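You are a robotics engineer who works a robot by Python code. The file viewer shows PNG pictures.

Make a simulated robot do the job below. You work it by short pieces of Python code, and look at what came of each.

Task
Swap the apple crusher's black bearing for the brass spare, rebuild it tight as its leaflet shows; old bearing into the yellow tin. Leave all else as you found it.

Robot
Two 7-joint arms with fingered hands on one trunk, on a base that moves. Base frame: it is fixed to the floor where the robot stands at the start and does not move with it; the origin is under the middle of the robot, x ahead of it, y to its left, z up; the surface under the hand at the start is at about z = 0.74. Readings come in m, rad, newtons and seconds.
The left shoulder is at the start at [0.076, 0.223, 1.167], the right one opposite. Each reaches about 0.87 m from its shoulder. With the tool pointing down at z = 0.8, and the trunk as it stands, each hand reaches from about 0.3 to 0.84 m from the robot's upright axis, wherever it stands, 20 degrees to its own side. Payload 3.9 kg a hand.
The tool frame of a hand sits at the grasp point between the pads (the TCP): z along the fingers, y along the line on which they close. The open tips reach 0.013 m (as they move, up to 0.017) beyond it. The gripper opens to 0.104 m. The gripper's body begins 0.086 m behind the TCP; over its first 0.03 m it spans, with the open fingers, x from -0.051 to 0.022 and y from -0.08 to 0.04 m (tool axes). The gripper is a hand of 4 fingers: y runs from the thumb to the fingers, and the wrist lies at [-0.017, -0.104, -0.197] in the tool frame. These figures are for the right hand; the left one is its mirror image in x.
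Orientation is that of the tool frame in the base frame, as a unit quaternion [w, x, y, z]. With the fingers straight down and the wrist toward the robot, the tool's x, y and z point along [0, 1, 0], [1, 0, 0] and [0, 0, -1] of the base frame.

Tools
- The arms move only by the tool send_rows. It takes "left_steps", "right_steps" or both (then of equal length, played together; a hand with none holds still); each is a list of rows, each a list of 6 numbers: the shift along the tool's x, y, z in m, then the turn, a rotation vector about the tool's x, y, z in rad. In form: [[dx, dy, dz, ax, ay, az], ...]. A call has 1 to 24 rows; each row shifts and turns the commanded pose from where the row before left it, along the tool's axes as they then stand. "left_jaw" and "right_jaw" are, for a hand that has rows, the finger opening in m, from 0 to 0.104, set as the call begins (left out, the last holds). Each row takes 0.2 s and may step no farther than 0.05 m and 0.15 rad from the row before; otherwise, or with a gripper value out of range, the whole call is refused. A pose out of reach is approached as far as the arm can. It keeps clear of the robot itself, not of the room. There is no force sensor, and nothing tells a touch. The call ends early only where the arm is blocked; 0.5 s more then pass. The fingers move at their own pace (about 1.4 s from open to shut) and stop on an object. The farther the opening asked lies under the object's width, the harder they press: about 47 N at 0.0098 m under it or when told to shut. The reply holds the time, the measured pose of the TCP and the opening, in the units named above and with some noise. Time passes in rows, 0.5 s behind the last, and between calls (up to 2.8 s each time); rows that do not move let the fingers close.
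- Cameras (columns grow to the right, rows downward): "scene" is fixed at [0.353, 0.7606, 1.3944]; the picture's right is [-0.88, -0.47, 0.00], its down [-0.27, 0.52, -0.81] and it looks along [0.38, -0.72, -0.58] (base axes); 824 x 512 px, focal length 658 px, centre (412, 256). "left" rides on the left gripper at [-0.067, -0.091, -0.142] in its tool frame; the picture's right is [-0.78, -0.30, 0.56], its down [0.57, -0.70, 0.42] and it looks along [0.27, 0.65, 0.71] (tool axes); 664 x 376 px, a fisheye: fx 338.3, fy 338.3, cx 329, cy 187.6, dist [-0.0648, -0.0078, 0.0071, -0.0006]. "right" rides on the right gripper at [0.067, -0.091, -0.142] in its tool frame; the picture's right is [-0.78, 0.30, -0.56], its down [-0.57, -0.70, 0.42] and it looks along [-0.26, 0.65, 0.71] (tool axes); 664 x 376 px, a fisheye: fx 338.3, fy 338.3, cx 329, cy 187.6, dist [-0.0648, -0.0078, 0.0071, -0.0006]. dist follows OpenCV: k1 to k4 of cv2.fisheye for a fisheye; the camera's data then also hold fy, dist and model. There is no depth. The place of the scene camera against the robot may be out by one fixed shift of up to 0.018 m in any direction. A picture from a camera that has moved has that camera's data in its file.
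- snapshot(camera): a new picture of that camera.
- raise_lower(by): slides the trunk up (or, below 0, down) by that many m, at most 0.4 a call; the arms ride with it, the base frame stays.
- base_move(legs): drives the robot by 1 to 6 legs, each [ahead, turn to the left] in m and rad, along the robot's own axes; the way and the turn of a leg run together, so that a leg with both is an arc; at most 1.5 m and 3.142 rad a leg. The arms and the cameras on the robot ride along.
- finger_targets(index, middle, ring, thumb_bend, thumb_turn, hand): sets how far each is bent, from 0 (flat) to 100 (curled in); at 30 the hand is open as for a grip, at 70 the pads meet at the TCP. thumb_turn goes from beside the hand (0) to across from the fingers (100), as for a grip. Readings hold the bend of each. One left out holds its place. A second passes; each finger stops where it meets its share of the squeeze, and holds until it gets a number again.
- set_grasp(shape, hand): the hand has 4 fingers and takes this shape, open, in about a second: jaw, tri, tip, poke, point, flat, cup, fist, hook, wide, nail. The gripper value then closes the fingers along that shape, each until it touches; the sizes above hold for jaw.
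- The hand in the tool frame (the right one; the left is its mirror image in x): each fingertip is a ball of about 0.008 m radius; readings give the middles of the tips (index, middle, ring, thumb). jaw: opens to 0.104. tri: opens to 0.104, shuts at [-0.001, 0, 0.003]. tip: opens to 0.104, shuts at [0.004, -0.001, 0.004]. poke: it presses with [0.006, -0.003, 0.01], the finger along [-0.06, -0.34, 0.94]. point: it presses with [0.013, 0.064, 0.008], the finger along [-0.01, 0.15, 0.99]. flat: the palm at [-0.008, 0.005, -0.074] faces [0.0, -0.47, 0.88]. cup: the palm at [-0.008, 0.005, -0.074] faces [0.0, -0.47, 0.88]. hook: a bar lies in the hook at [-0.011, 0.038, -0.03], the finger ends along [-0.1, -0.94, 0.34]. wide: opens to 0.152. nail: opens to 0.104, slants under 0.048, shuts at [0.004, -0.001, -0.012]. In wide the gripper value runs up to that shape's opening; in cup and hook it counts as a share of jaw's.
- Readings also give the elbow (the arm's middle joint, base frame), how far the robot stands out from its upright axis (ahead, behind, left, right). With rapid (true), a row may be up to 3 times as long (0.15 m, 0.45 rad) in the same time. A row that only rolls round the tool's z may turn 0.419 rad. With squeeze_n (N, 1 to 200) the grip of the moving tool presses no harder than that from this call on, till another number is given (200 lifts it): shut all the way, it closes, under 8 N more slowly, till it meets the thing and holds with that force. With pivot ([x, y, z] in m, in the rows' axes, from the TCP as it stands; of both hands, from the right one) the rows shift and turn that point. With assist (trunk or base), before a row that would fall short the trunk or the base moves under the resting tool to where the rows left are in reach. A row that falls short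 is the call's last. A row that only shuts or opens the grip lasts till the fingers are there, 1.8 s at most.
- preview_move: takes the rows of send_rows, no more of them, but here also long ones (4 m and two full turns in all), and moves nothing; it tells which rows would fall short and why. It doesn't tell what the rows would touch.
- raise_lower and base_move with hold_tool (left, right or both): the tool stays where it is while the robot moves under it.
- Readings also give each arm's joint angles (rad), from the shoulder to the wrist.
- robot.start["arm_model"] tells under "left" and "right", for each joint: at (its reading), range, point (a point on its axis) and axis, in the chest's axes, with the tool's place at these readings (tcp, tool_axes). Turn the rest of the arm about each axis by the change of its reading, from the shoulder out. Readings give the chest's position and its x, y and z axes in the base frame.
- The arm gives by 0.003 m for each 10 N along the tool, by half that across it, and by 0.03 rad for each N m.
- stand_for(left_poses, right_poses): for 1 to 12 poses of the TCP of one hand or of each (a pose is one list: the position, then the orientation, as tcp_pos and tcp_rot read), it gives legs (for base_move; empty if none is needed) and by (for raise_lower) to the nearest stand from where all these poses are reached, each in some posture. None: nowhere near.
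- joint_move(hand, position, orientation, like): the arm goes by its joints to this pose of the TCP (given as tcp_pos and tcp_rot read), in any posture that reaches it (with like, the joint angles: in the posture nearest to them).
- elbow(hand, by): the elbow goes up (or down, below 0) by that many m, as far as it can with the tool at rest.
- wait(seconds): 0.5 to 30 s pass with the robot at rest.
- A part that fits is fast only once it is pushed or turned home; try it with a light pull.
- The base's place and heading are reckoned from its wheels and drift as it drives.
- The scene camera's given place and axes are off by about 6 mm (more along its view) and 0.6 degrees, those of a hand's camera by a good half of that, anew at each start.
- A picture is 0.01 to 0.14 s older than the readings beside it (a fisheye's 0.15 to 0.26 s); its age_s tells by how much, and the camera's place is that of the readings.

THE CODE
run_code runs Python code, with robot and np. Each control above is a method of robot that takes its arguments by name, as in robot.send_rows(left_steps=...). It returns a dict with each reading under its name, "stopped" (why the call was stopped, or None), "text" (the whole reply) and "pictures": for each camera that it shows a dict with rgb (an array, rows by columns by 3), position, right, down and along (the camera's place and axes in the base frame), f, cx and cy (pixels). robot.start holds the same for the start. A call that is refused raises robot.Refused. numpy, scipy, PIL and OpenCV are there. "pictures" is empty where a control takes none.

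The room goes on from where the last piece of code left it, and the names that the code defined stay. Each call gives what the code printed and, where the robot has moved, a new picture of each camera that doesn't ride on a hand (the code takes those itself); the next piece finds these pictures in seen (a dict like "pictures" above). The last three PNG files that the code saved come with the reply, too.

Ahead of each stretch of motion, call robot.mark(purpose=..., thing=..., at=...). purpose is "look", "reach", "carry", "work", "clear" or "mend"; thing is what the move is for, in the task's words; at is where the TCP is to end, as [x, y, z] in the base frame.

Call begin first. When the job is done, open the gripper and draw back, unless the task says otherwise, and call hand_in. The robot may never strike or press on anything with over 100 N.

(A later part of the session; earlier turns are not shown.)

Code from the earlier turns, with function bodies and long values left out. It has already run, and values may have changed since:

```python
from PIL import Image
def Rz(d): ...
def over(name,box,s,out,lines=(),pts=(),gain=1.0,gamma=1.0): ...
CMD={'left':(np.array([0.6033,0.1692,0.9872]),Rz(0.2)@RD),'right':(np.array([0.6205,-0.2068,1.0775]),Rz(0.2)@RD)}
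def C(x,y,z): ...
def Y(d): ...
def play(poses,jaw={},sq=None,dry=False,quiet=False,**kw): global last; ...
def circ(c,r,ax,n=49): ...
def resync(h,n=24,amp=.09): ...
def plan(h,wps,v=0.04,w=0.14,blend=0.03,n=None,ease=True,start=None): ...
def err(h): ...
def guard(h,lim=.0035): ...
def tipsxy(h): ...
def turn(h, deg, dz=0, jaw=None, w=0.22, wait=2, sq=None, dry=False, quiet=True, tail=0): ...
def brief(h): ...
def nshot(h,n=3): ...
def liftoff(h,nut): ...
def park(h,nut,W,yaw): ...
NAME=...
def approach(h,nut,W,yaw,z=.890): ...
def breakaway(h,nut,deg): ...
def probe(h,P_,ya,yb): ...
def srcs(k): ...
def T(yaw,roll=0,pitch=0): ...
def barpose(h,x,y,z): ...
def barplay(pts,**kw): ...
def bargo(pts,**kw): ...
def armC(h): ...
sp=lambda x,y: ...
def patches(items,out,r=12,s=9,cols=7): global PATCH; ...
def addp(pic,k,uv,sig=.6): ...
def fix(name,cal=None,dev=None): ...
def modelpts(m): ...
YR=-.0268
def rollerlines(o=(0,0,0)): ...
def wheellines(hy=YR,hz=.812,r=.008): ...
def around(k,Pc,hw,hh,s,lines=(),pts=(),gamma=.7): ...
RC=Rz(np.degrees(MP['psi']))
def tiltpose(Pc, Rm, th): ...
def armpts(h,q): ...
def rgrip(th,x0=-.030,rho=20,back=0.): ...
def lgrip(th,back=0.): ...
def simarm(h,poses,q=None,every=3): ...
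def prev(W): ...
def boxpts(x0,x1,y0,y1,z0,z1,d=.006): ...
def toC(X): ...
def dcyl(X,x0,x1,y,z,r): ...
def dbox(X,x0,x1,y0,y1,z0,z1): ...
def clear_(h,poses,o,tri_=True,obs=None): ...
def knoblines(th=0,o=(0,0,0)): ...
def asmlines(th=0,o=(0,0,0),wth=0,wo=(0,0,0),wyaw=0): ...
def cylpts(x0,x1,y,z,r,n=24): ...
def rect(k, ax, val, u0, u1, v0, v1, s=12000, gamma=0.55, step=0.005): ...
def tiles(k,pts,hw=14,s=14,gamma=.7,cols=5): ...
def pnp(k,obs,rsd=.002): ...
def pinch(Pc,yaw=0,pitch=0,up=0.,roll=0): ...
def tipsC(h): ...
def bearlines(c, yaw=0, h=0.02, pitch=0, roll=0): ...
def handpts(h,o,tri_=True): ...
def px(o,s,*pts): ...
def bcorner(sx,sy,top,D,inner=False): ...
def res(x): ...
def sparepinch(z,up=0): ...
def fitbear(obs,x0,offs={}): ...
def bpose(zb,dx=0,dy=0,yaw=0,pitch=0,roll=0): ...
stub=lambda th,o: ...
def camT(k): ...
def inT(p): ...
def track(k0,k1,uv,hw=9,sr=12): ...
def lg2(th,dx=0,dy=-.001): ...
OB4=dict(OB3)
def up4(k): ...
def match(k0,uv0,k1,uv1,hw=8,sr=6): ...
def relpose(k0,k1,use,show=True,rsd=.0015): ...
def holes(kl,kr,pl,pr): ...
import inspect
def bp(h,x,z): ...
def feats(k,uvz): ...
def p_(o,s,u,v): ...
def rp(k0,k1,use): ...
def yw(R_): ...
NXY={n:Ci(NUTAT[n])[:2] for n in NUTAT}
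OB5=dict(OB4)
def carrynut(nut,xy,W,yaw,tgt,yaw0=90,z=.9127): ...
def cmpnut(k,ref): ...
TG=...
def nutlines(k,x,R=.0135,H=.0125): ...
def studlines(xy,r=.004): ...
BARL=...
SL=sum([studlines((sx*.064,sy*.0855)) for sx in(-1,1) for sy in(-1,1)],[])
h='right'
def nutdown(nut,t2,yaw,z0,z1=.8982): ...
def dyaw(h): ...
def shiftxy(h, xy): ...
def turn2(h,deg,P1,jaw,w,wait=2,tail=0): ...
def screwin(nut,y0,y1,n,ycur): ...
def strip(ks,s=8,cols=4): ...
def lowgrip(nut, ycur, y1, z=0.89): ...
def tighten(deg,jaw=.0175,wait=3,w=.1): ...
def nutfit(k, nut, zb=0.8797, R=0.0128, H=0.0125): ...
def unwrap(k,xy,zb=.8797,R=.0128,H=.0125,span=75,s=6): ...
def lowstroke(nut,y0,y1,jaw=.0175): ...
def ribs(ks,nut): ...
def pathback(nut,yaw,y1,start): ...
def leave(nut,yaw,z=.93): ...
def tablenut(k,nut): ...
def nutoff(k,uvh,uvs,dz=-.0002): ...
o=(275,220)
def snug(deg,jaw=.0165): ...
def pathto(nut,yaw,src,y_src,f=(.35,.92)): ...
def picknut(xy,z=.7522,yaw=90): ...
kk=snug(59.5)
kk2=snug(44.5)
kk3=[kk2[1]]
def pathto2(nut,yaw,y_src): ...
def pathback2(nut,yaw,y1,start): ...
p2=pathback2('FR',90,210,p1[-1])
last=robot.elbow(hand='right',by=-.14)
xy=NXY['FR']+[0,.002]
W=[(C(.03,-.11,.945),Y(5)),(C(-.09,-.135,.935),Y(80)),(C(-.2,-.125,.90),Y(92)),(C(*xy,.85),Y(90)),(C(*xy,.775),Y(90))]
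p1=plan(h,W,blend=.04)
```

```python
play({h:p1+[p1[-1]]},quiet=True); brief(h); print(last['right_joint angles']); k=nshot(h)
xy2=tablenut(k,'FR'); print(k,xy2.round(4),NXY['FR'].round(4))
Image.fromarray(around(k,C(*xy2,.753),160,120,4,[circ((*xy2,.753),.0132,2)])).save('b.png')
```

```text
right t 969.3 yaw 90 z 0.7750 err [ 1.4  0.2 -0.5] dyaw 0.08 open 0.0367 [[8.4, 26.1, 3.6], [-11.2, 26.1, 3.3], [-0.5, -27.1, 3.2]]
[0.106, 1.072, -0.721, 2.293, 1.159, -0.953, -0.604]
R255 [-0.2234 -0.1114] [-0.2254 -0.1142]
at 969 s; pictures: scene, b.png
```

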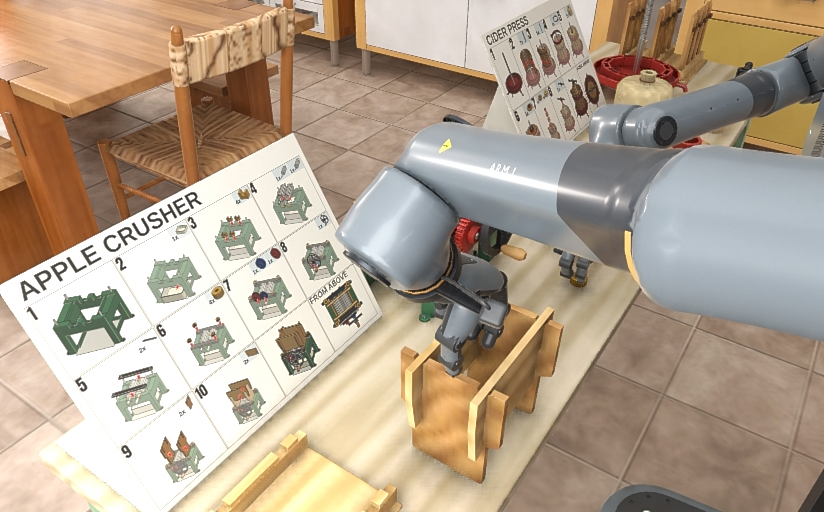

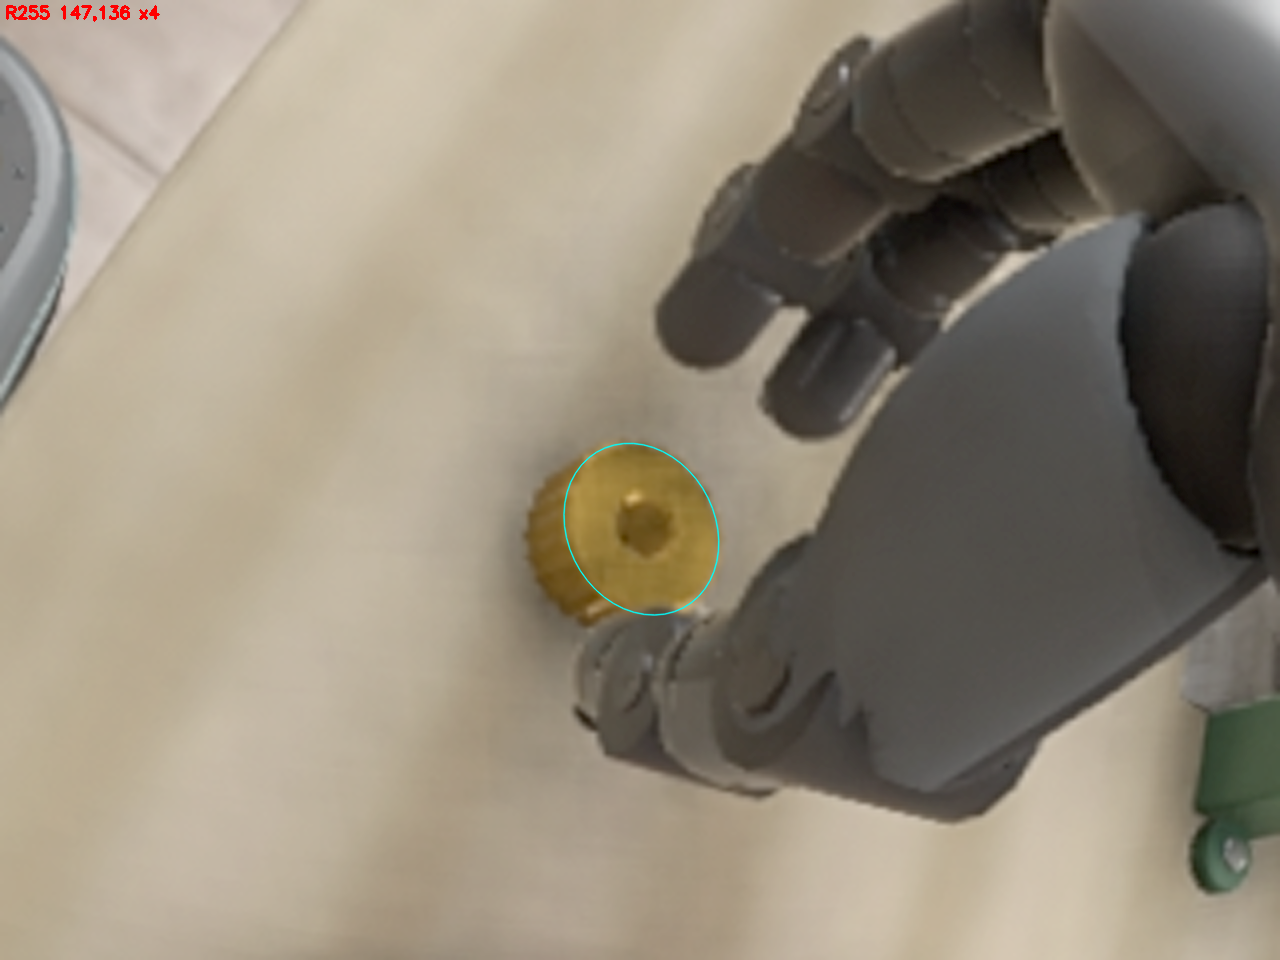

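```python
xy=np.array([-.2243,-.1113]); NXY['FR']=xy
ps=[(C(*xy,zz),Y(90)) for zz in(.756,.765)]
W=[(C(*xy,.83),Y(90)),(C(-.205,-.125,.895),Y(110)),(C(-.14,-.125,.945),Y(155)),(C(*TG['FR'],.95),Y(204)),(C(*TG['FR'],.9157),Y(210))]
ps+=plan(h,W,blend=.04,start=ps[-1])+[(C(*TG['FR'],.9125),Y(210))]*3
clear_(h,ps[2:-4],.02,True,obs=OB5); simarm(h,ps,every=4)
picknut(xy,z=.7528)
robot.mark(purpose='carry',thing=NAME['FR'],at=list(C(*TG['FR'],.8975)))
assert play({h:ps},dry=True)
play({h:ps}); k=nshot(h); print(k,tipsxy(h))
Image.fromarray(np.vstack([np.hstack([over(n,(275,220,365,310),10,None,BARL+SL,gamma=.7) for n in(k,'R40')])])).save('a.png')
```

```text
right {'red': (0.0716, 17), 'frame': (0.0426, 17), 'studs': (0.0169, 17), 'hopper': (0.2253, 0), 'table': (0.0324, 0), 'lroll': (0.0785, 17), 'wheel': (0.0197, 17), 'hub': (0.0505, 0), 'knob': (0.0346, 0), 'rroll': (0.0373, 17), 'ring': (0.0222, 0), 'leaflet': (9.0, 0)}
right 0 [-0.224 -0.111  0.756] e 0.0000 [ 0.11  1.07 -0.72  2.29  1.16 -0.95 -0.6 ] elb [-0.434 -0.478  1.015] wr [-0.207 -0.216  0.953]
right 4 [-0.217 -0.117  0.856] e 0.0000 [ 0.23  1.2  -0.53  2.42  1.5  -1.12 -0.65] elb [-0.406 -0.493  1.059] wr [-0.185 -0.218  1.053]
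right 8 [-0.178 -0.125  0.915] e 0.0000 [ 0.58  1.08 -0.53  2.16  1.88 -1.54 -1.1 ] elb [-0.333 -0.457  1.067] wr [-0.1   -0.196  1.112]
right 12 [-0.134 -0.119  0.941] e 0.0000 [ 0.86  0.88 -0.65  1.86  1.95 -1.92 -1.5 ] elb [-0.267 -0.395  1.076] wr [-0.03  -0.141  1.138]
right 16 [-0.087 -0.098  0.948] e 0.0000 [ 1.34  0.8  -1.16  1.56  2.07 -1.96 -2.08] elb [-0.213 -0.333  1.168] wr [ 0.013 -0.064  1.145]
right 20 [-0.064 -0.086  0.916] e 0.0001 [ 1.47  0.67 -1.41  1.43  1.99 -1.94 -2.48] elb [-0.2   -0.287  1.185] wr [ 0.018 -0.019  1.112]
right 23 [-0.064 -0.086  0.912] e 0.0000 [ 1.47  0.67 -1.41  1.43  1.99 -1.94 -2.48] elb [-0.2   -0.286  1.184] wr [ 0.018 -0.019  1.109]
right t 970.4 yaw 90 z 0.7528 err [1.2 0.1 0.5] dyaw -0.01 open 0.0367 [[8.4, 26.1, 3.6], [-11.2, 26.1, 3.3], [-0.5, -27.1, 3.2]]
right t 971.7 yaw 90 z 0.7528 err [1.2 0.1 0.5] dyaw -0.01 open 0.0211 [[8.5, 18.0, 4.2], [-11.0, 19.0, 3.1], [-0.4, -16.6, 2.5]]
24 rows: ok
right t 977.3 C [-0.0644 -0.0859  0.9125] err [ 0.9 -1.1 -0.8] fk [ 1.1 -1.6  0.6] deg [ 0.    0.   -0.39] [-0.03 -0.15 -0.45] open 0.0207 [63.0, 62.0, 100.0, 63.0, 100.0] q [1.475, 0.667, -1.443, 1.421, 1.998, -1.915, -2.489] cz 1.1736
R256 [[8.5, 18.0, 4.2], [-11.4, 18.0, 2.4], [1.0, -17.3, 1.9]]
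at 977 s; pictures: scene, a.png
```

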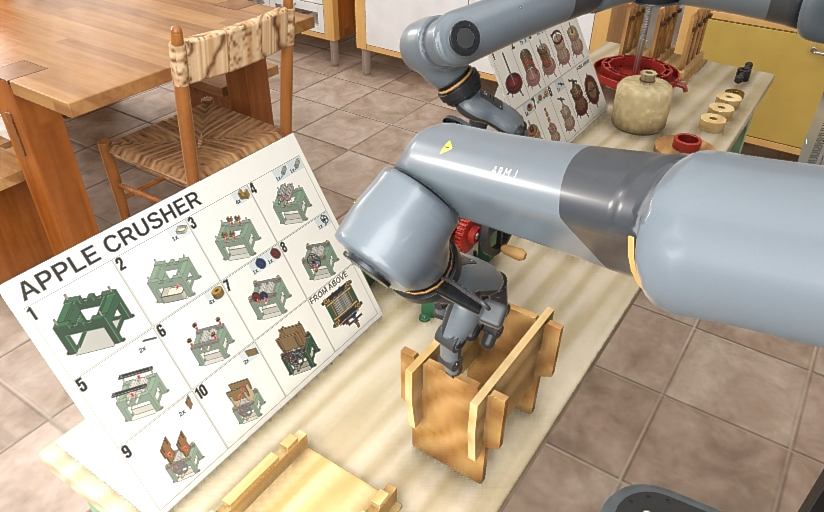

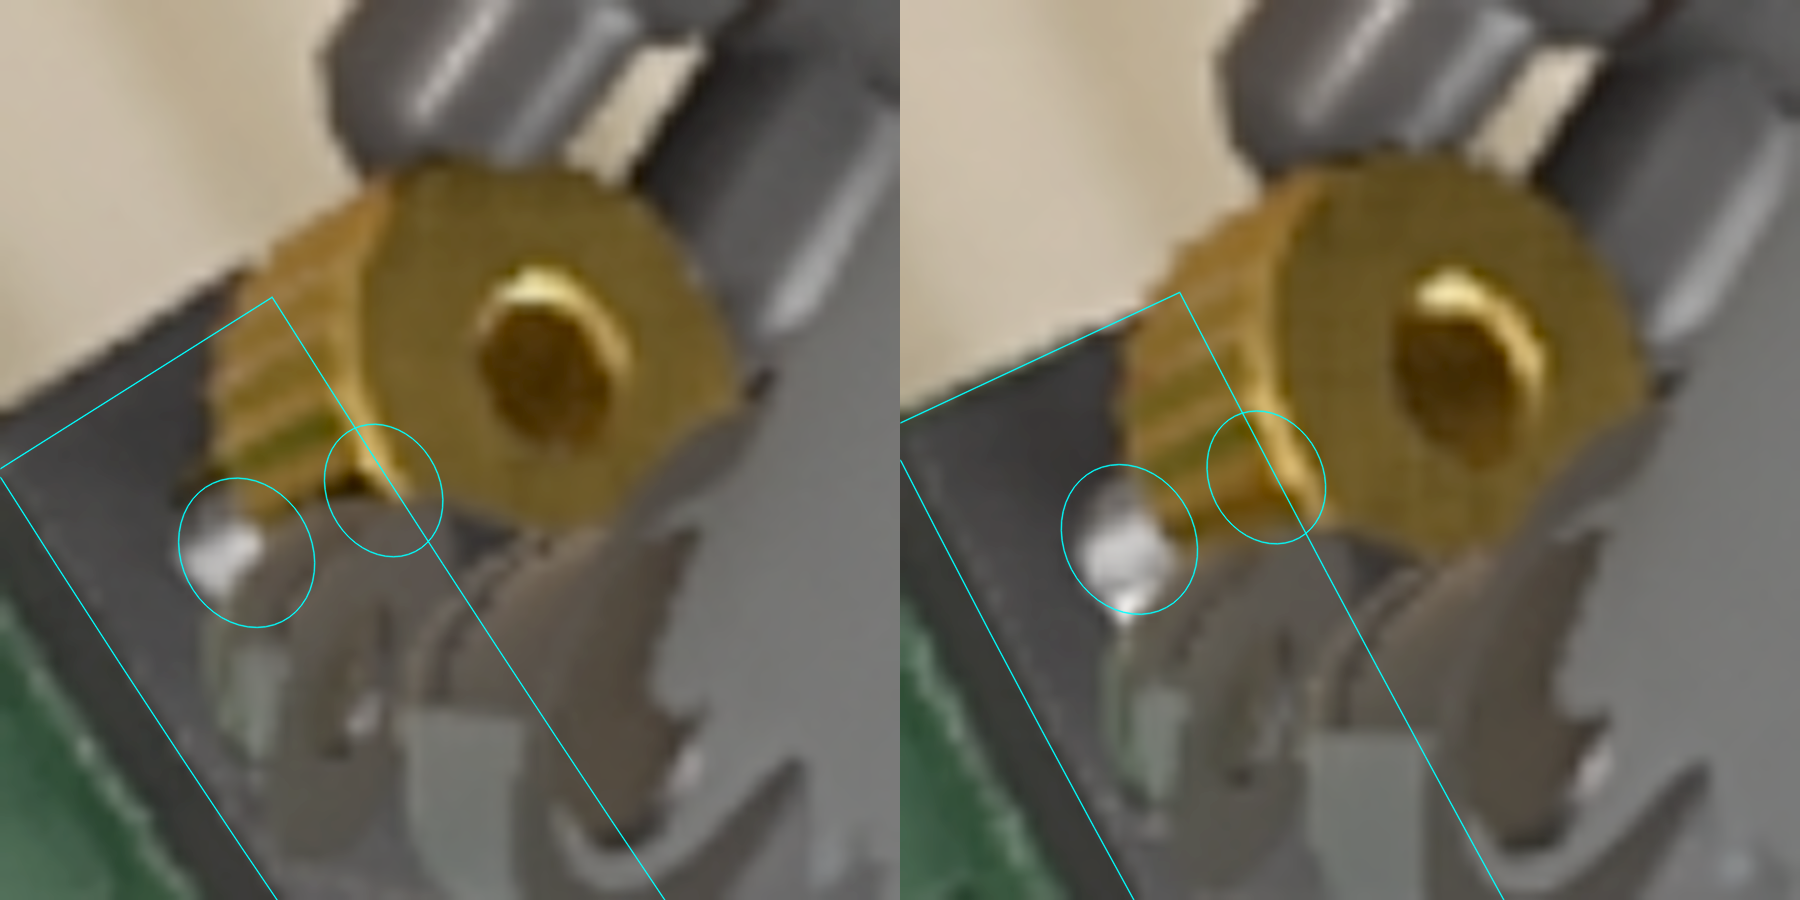

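```python
for dz in(.001,0,-.001): nutoff(k,px(o,10,(553,363))[0],px(o,10,(238,550))[0],dz)
nutoff('R40',px(o,10,(567,373))[0],px(o,10,(237,550))[0],.003); print(RC.T@err(h)*1000)
```

```text
R256 tp [-0.0631 -0.0878  0.9126] nut [-0.0654 -0.0877  0.9136] stud [-0.0635 -0.0859  0.8797] off [-1.9 -1.8]
R256 tp [-0.0631 -0.0878  0.9126] nut [-0.0662 -0.0876  0.9126] stud [-0.0635 -0.0859  0.8797] off [-2.7 -1.7]
R256 tp [-0.0631 -0.0878  0.9126] nut [-0.067  -0.0875  0.9116] stud [-0.0635 -0.0859  0.8797] off [-3.5 -1.6]
R40 tp [-0.0634 -0.0867  0.9127] nut [-0.0647 -0.086   0.9157] stud [-0.0641 -0.0847  0.8797] off [-0.6 -1.3]
[ 1.1533 -1.3104  0.1151]
at 977 s; pictures: none, as the robot has not moved
```

```python
t2=TG['FR']+[.002,.0007]
play({h:[(C(*t2,z),Y(210)) for z in(.912,.9105,.908,.9055,.904,.904,.904)]}); k=nshot(h); print(k,tipsxy(h))
Image.fromarray(cmpnut(k,('R256','R39'))).save('a.png')
```

```text
right t 978.8 C [-0.0624 -0.0852  0.904 ] err [-1.3 -1.4 -0.9] fk [-0.3 -1.5  0.7] deg [ 0.    0.   -0.39] [-0.06 -0.02 -0.5 ] open 0.0204 [63.0, 62.0, 100.0, 62.0, 100.0] q [1.503, 0.653, -1.506, 1.401, 2.025, -1.874, -2.513] cz 1.1745
R257 [[8.6, 17.1, 4.1], [-11.4, 18.0, 2.4], [-0.8, -16.8, 2.1]]
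at 979 s; pictures: scene, a.png
```

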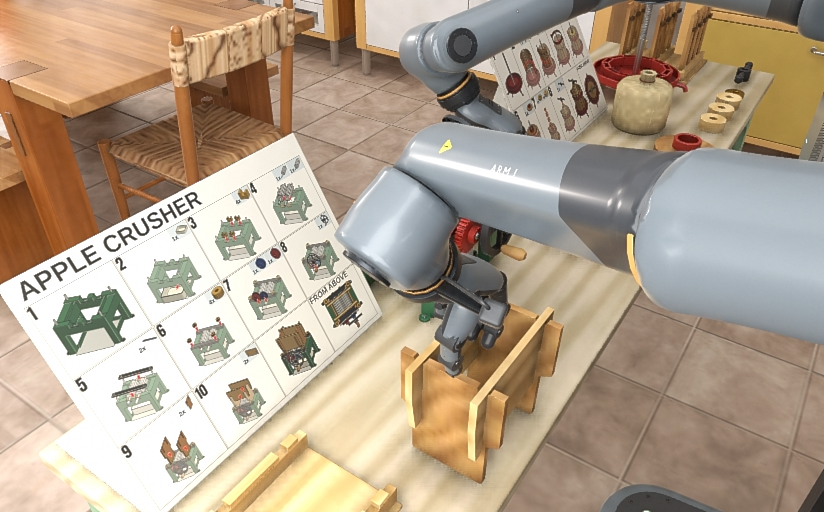

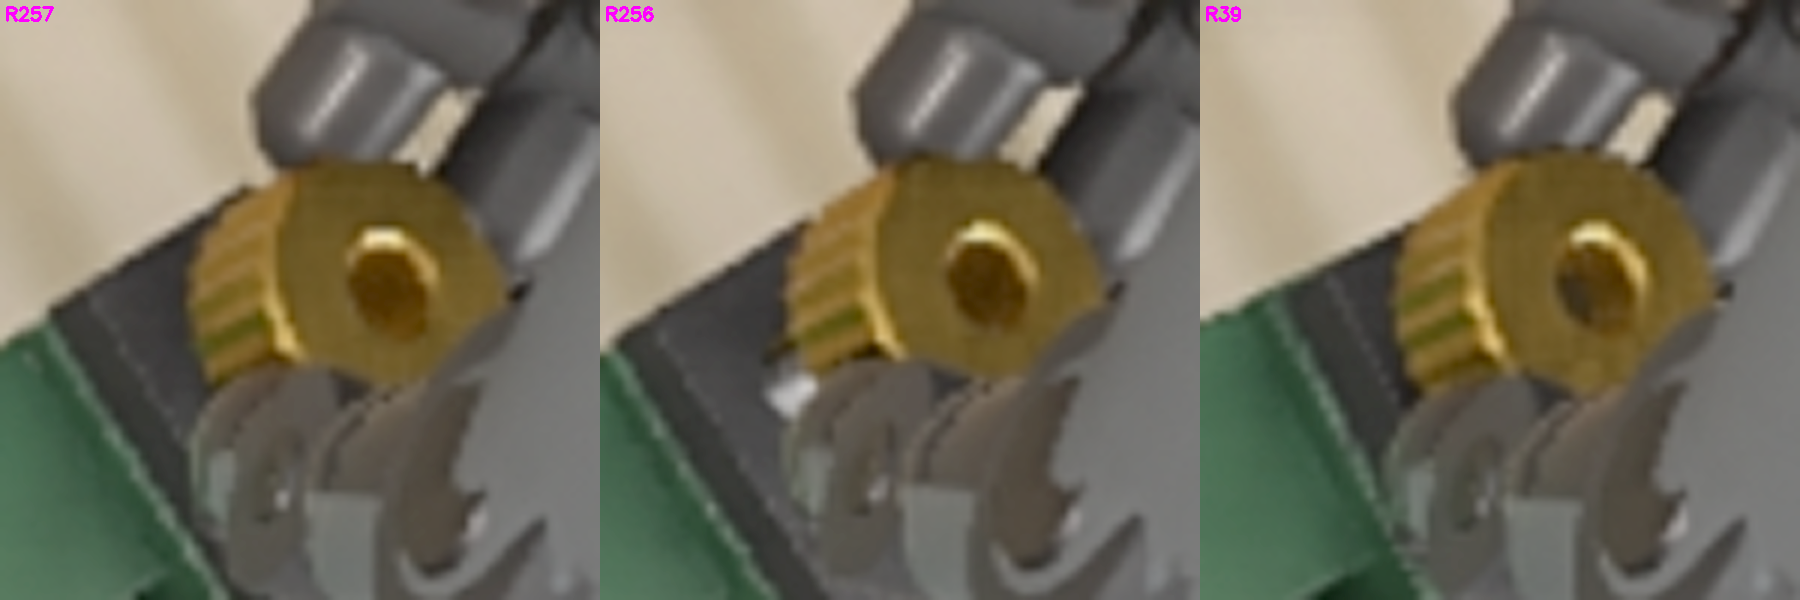

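```python
robot.mark(purpose='work',thing=NAME['FR'],at=list(C(*TG['FR'],.890)))
TG['FR']=np.array([-.0641,-.0857])
nutdown('FR',t2,210,.904,.8968); k0=nshot(h)
assert err(h)[2]<.0035
turn(h,-245,dz=-.0013,jaw=.0185,sq=200,w=.25,wait=1,tail=1); brief(h); guard(h,.0045); k=nshot(h); print(k,last['right_elbow'],last['chest position'])
Image.fromarray(strip([k0,k,'R225'],s=10,cols=3)).save('a.png')
```

```text
right t 979.8 yaw -150 z 0.8968 err [ 0.5 -0.5  1.4] dyaw -0.34 open 0.0205 [[8.6, 17.1, 4.1], [-11.4, 18.0, 2.4], [0.4, -18.4, 1.7]]
right t 985.0 yaw -35 z 0.8955 err [-0.1  0.5  1.7] dyaw -0.37 open 0.0196 [[8.6, 17.1, 4.1], [-11.2, 16.0, 2.8], [0.0, -17.8, 3.8]]
R259 [0.4596, -0.3758, 1.1932] [0.1253, 0.0006, 1.1763]
at 985 s; pictures: scene, a.png
```

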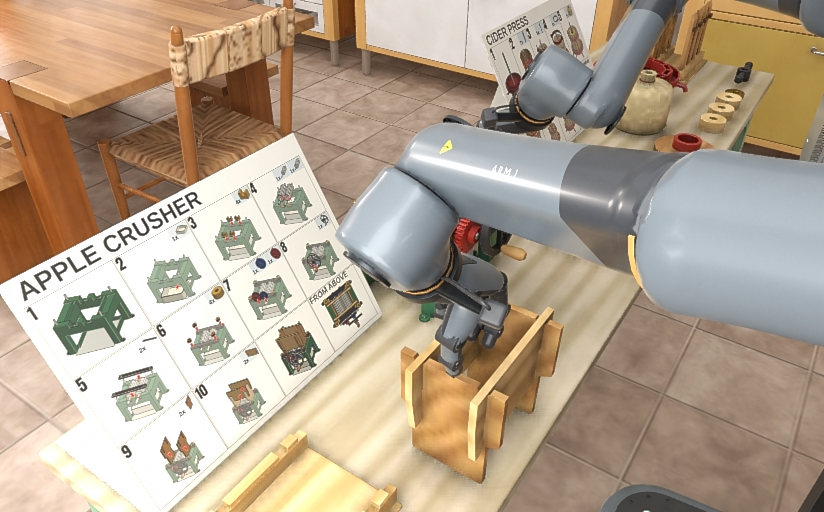

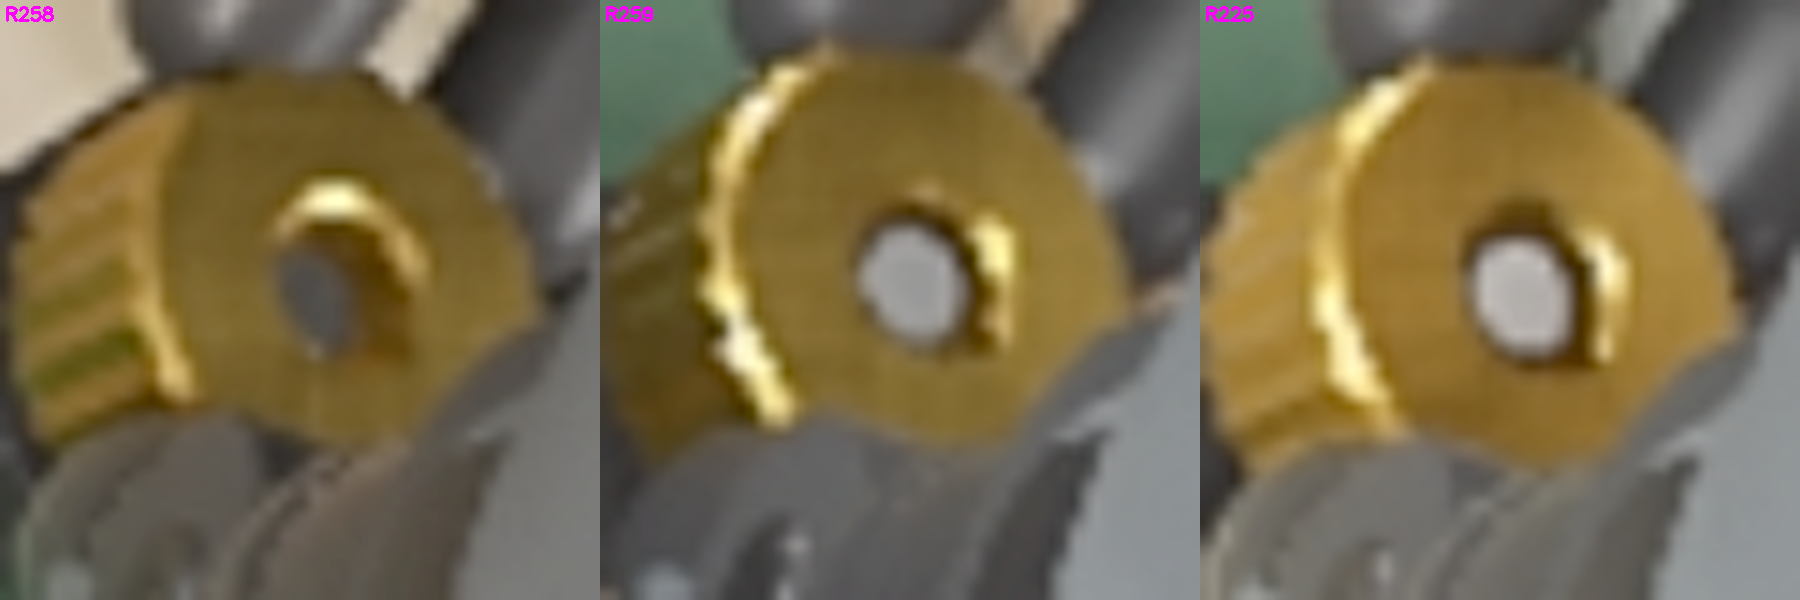

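```python
ys=list(range(-35,216,10))
for op in(.037,.033):
    for z in(.895,.89):
        clear_(h,[(C(*TG['FR'],z),Y(y)) for y in (ys if z>.892 else ys[:6])],op,True,obs={k_:OB5[k_] for k_ in('wheel','red','rroll')})
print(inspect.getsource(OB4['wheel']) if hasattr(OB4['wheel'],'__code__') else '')
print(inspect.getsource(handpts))
```

```text
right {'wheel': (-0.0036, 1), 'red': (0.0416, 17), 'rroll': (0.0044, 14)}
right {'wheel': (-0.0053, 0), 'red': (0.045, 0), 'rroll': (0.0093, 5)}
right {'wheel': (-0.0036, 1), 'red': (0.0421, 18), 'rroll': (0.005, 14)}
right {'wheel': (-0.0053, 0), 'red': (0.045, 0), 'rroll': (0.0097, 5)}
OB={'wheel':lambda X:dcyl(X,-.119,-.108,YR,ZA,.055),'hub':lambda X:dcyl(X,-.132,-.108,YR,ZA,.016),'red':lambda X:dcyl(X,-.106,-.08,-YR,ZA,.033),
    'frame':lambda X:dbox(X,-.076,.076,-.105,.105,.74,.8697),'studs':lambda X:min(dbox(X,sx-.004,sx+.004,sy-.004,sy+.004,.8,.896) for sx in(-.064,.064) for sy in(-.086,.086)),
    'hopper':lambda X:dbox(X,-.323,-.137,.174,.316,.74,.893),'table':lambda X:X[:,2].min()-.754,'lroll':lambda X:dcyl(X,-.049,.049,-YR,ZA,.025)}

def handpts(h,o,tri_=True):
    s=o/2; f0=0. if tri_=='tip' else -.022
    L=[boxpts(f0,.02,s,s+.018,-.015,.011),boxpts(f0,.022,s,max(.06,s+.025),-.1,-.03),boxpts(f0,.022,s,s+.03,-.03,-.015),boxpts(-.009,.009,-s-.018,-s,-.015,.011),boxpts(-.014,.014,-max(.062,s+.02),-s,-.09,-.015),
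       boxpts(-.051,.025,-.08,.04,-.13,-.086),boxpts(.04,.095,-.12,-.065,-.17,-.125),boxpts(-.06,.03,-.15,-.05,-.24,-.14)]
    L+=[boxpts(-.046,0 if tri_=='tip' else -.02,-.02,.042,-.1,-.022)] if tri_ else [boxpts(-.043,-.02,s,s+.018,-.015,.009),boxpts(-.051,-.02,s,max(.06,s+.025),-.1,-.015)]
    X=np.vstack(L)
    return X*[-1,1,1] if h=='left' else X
at 985 s; pictures: none, as the robot has not moved
```

```python
ks=screwin('FR',-30,210,1,-35); ks+=screwin('FR',-30,210,4,-30); ks+=screwin('FR',-30,140,1,-30); print(last['right_elbow'],last['chest position'])
Image.fromarray(strip([k]+ks+['R12'])).save('a.png')
```

```text
R260 right t 997.4 yaw -30 z 0.8948 err [-0.6 -0.4  0.2] dyaw -0.37 open 0.0188 [[7.3, 16.7, 3.8], [-11.1, 15.0, 3.4], [-1.0, -19.4, 3.2]]
R261 right t 1009.2 yaw -30 z 0.8948 err [-0.1 -0.2  1.1] dyaw -0.53 open 0.0199 [[7.7, 17.9, 4.0], [-10.6, 16.1, 3.0], [0.0, -20.5, 3.3]]
R262 right t 1020.5 yaw -30 z 0.8948 err [-0.2  0.1  1.1] dyaw -0.59 open 0.0195 [[7.7, 15.9, 2.5], [-11.1, 14.7, 3.7], [-0.2, -20.4, 3.0]]
R263 right t 1032.0 yaw -30 z 0.8948 err [-0. -1.  1.] dyaw -0.74 open 0.0186 [[8.0, 18.3, 4.4], [-10.9, 15.4, 3.1], [-1.0, -19.1, 4.0]]
R264 right t 1043.6 yaw -30 z 0.8948 err [0.3 0.2 0.5] dyaw -0.51 open 0.0205 [[7.7, 15.9, 2.2], [-11.2, 15.2, 2.8], [-1.0, -19.8, 1.7]]
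R265 right t 1053.3 yaw -30 z 0.8948 err [-0.3 -0.8  0.5] dyaw -0.68 open 0.0192 [[7.2, 16.8, 3.6], [-11.5, 15.4, 3.4], [-1.0, -18.9, 2.8]]
[0.4419, -0.3924, 1.1521] [0.1258, 0.0002, 1.1933]
at 1053 s; pictures: scene, a.png
```

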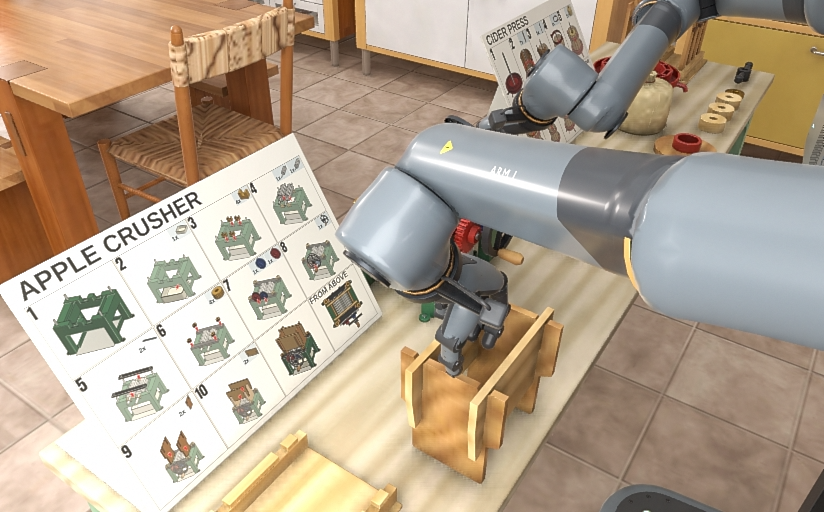

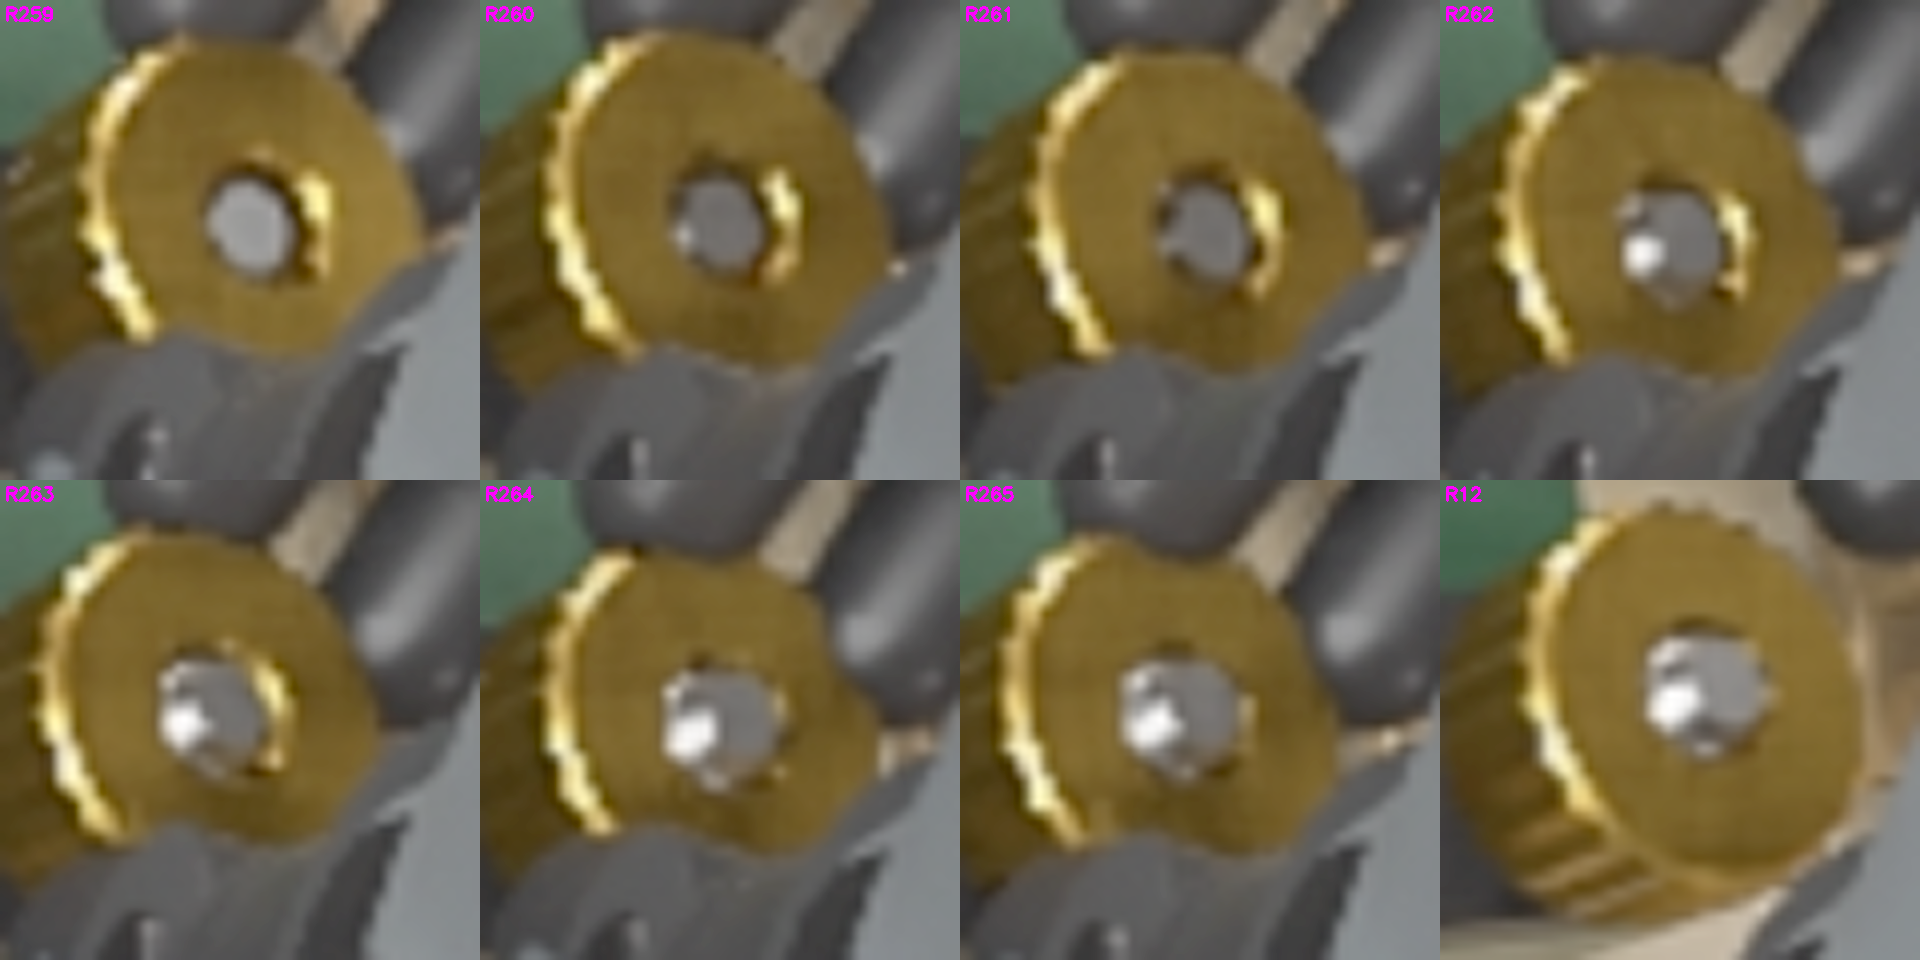

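```python
for y in(-30,-20,-10,0,10,20,30):
    print(y,end=' '); clear_(h,[(C(*TG['FR'],.89),Y(y))],.034,True,obs={k_:OB5[k_] for k_ in('wheel',)})
WL=[circ((x,YR,.8627),r_,0) for x,r_ in((-.108,.055),(-.118,.055),(-.091,.030))]+[circ((-.091,-YR,.8627),.03,0)]
ims=[over(n,(0,150,400,376),2.4,None,WL,gamma=.7) for n in('R259','R260','R262','R265','R12','R38')]
Image.fromarray(np.vstack([np.hstack(ims[i:i+2]) for i in(0,2,4)])).save('a.png')
```

```text
-30 right {'wheel': (-0.0054, 0)}
-20 right {'wheel': (-0.0043, 0)}
-10 right {'wheel': (0.0001, 0)}
0 right {'wheel': (0.0067, 0)}
10 right {'wheel': (0.0086, 0)}
20 right {'wheel': (0.0124, 0)}
30 right {'wheel': (0.018, 0)}
at 1053 s; pictures: a.png
```

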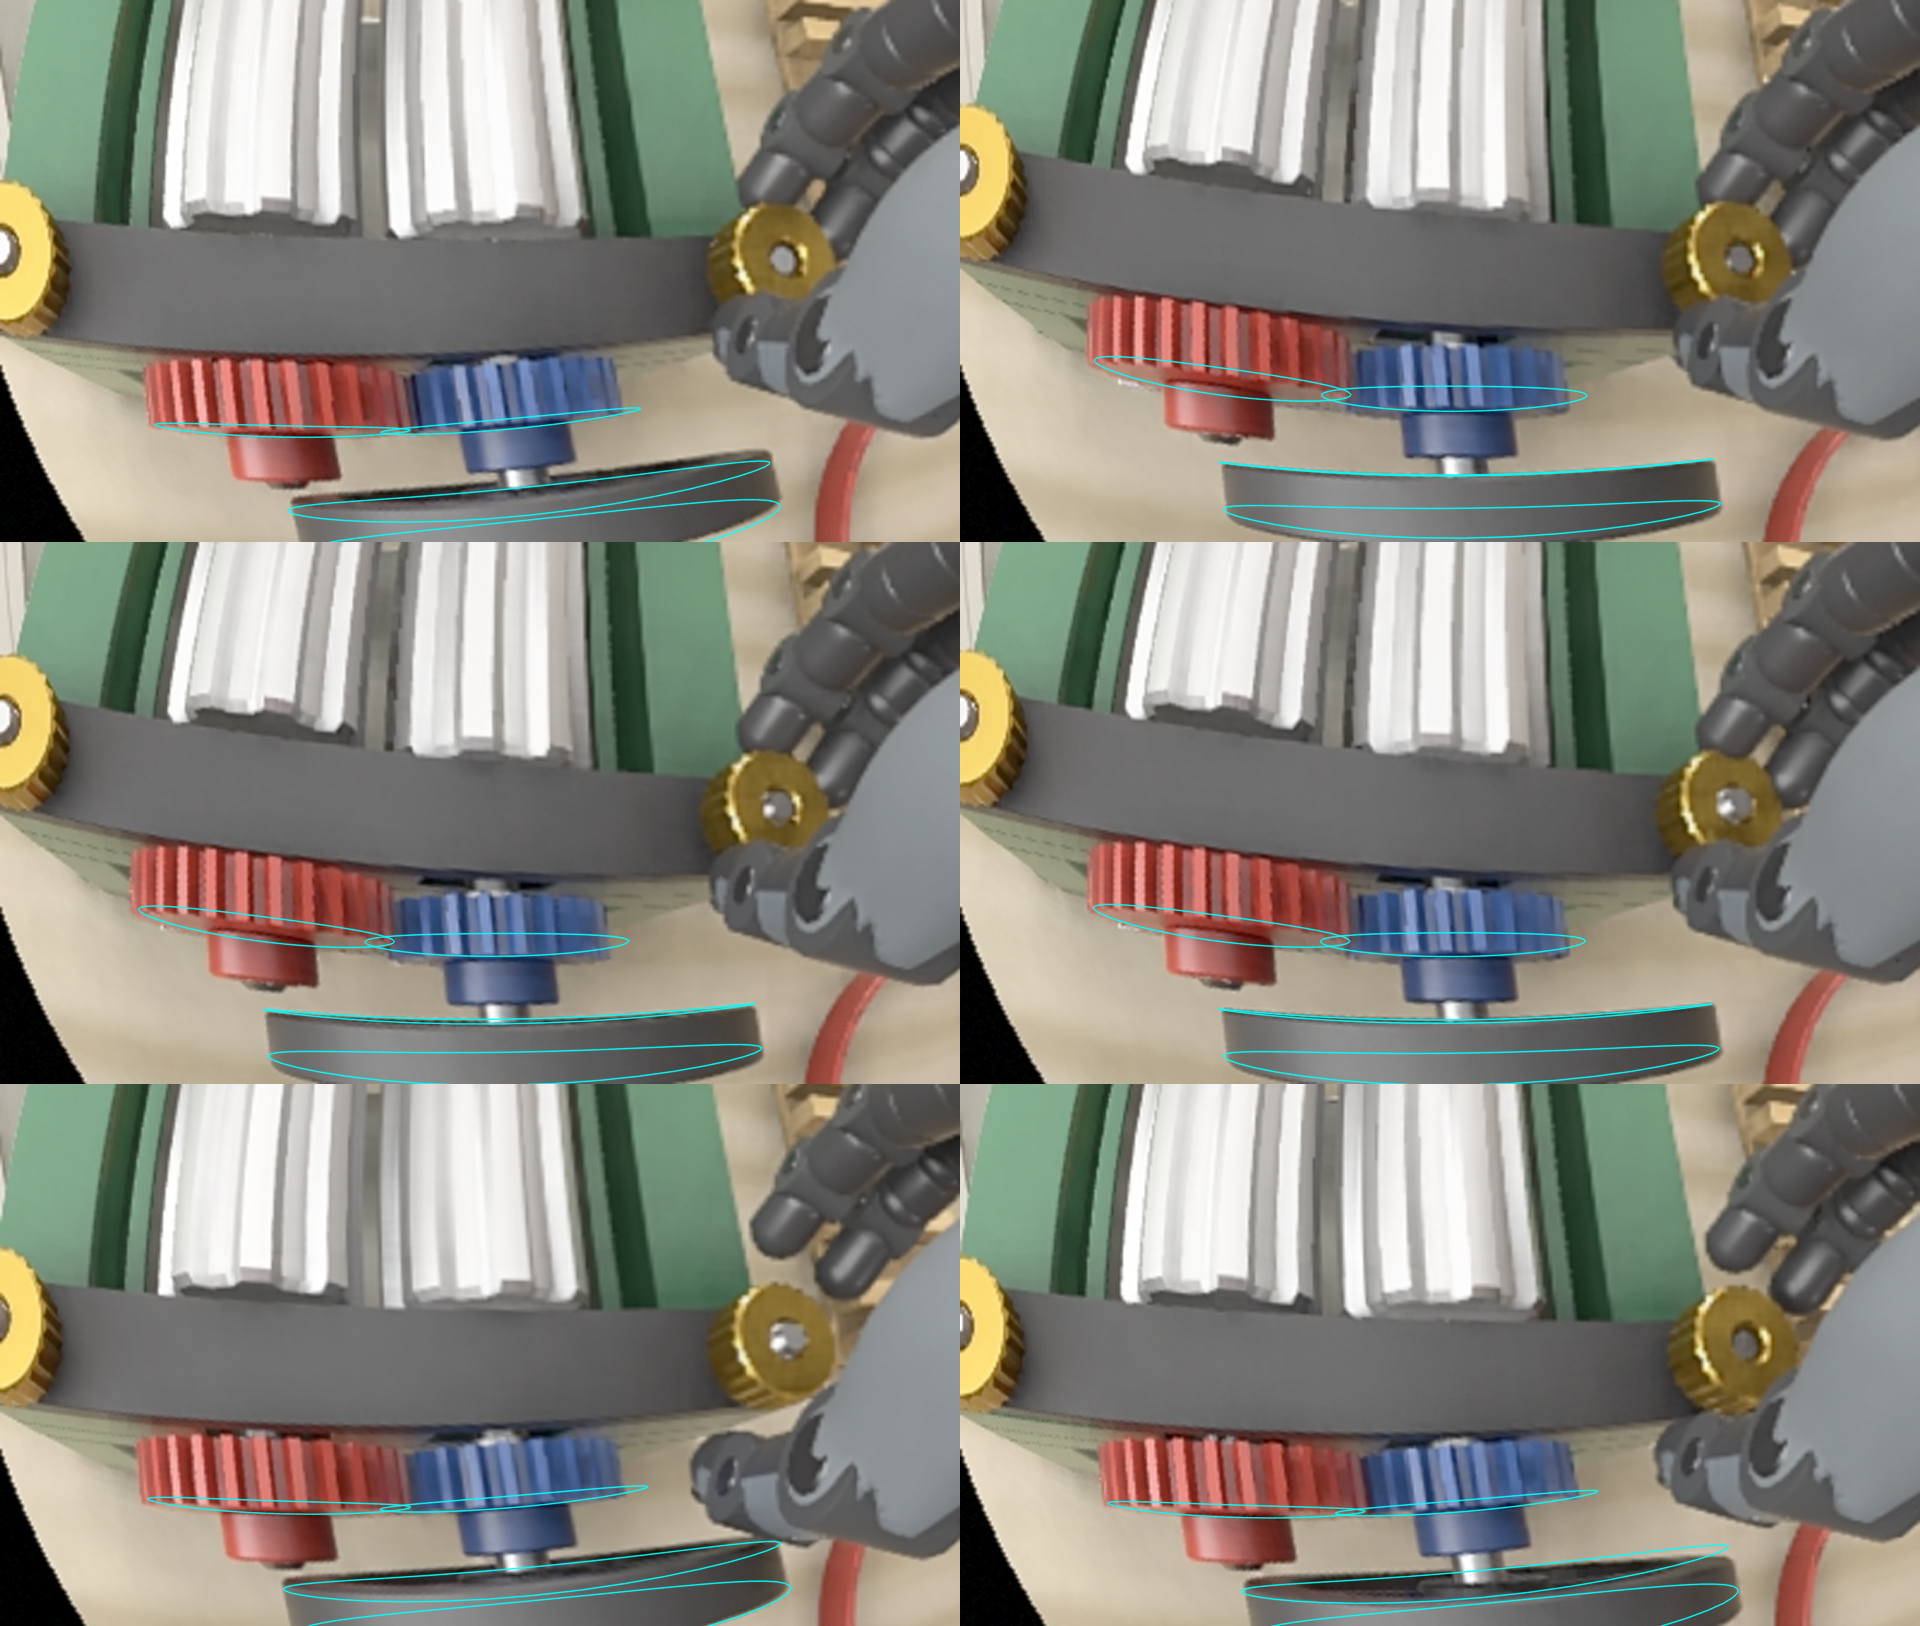

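```python
lowgrip('FR',-30,17); k0=nshot(h)
kk=snug(44.5)
Image.fromarray(ribs([k0]+kk,'FR')).save('a.png')
Image.fromarray(np.hstack([over(n,(280,225,360,305),6,None,gamma=.6) for n in [k0]+kk+['R12']])).save('b.png')
```

```text
right t 1056.3 yaw 17 z 0.8900 err [ 0.8 -0.6  0.8] dyaw -0.50 open 0.0369 [[9.2, 25.9, 4.4], [-11.5, 26.0, 3.0], [0.2, -27.2, 2.8]]
right t 1059.6 yaw -20 z 0.8900 err [0.8 0.4 0.1] dyaw -0.23 open 0.0201 [[8.2, 14.7, 3.0], [-11.5, 18.4, 3.6], [-2.0, -19.1, 2.9]]
right t 1060.3 yaw -27 z 0.8900 err [1.3 0.7 1.6] dyaw 0.28 open 0.0197 [[8.2, 14.7, 3.0], [-11.5, 18.4, 3.6], [-2.0, -18.6, 1.8]]
at 1060 s; pictures: scene, a.png, b.png
```

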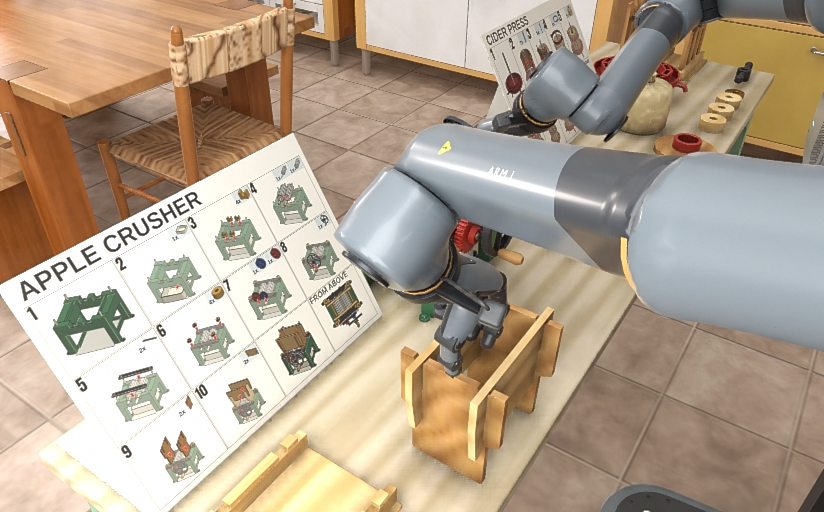

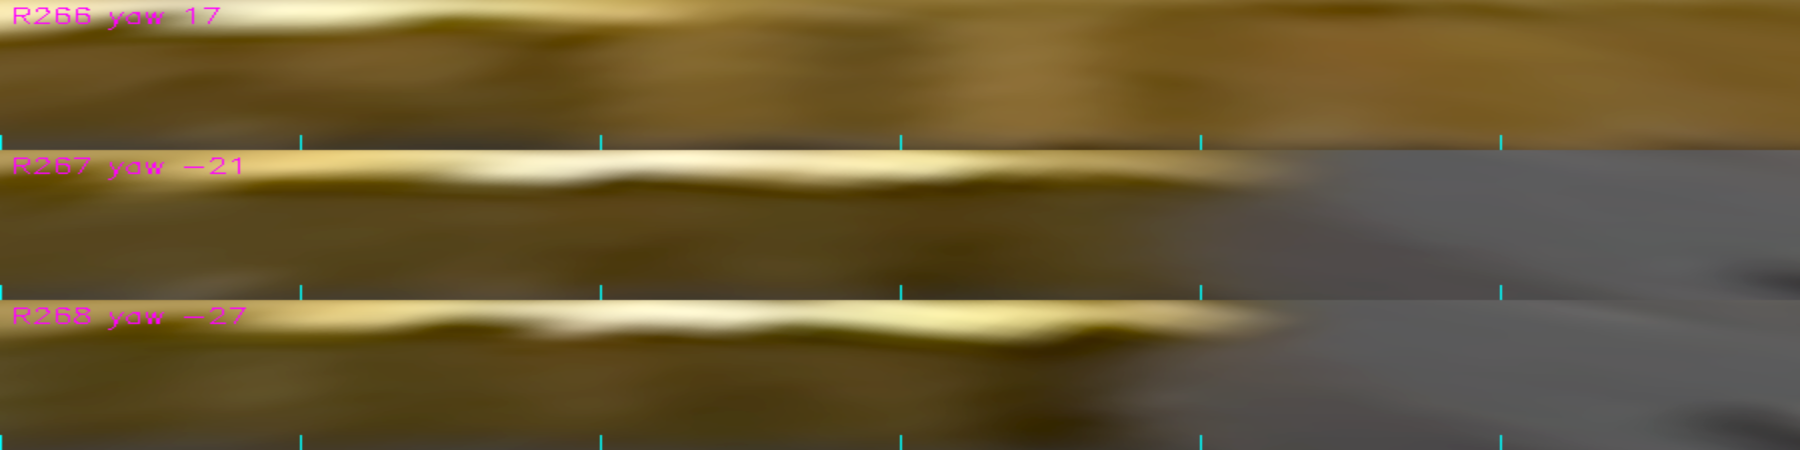

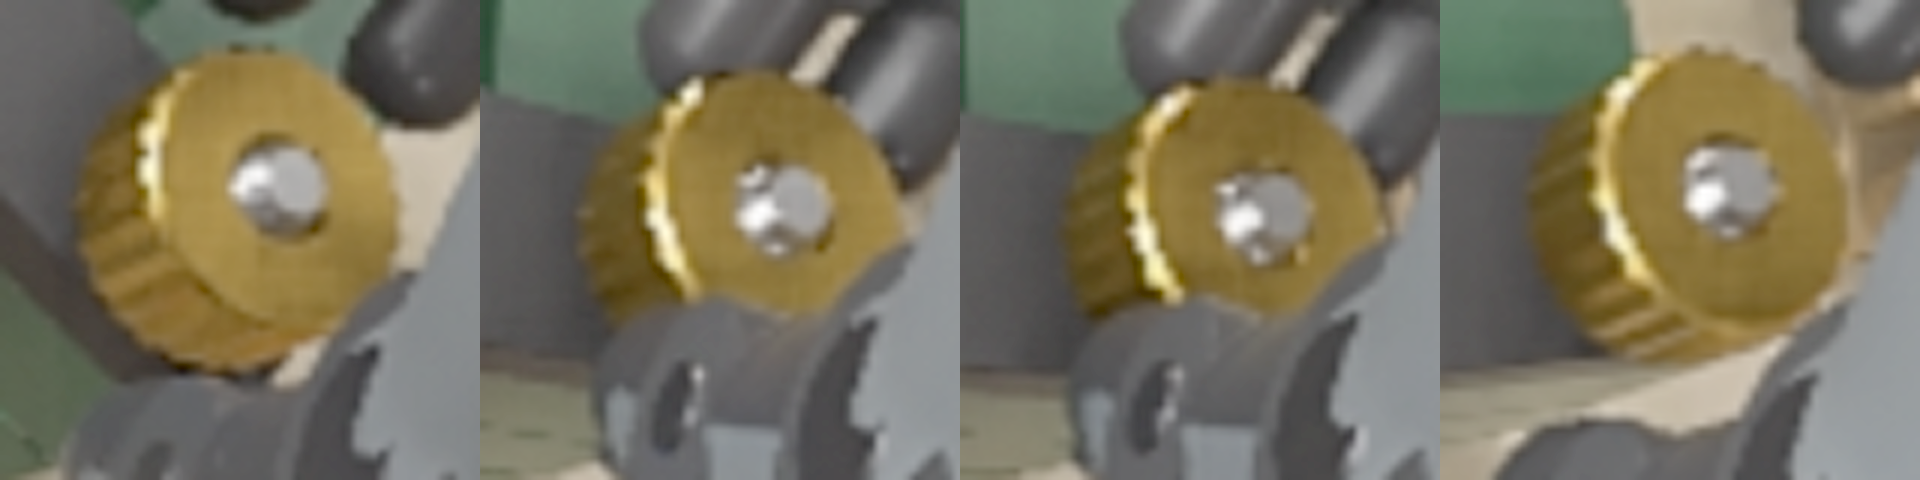

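```python
kk3=[kk[0],kk[1]]
P_,R_=CMD[h]; play({h:[(P_,Rz(-a)@R_) for a in(3.5,7.5,7.5,7.5)]},quiet=True); brief(h); kk3.append(nshot(h))
Image.fromarray(ribs(kk3+['R12'],'FR')).save('a.png')
Image.fromarray(np.hstack([over(n,(280,225,360,305),6,None,gamma=.55) for n in kk3+['R12']])).save('b.png')
```

```text
right t 1061.3 yaw -35 z 0.8900 err [-1.2 -1.7 -0.2] dyaw -0.19 open 0.0199 [[8.0, 17.0, 4.1], [-11.0, 15.8, 2.6], [1.1, -19.0, 1.7]]
at 1061 s; pictures: scene, a.png, b.png
```

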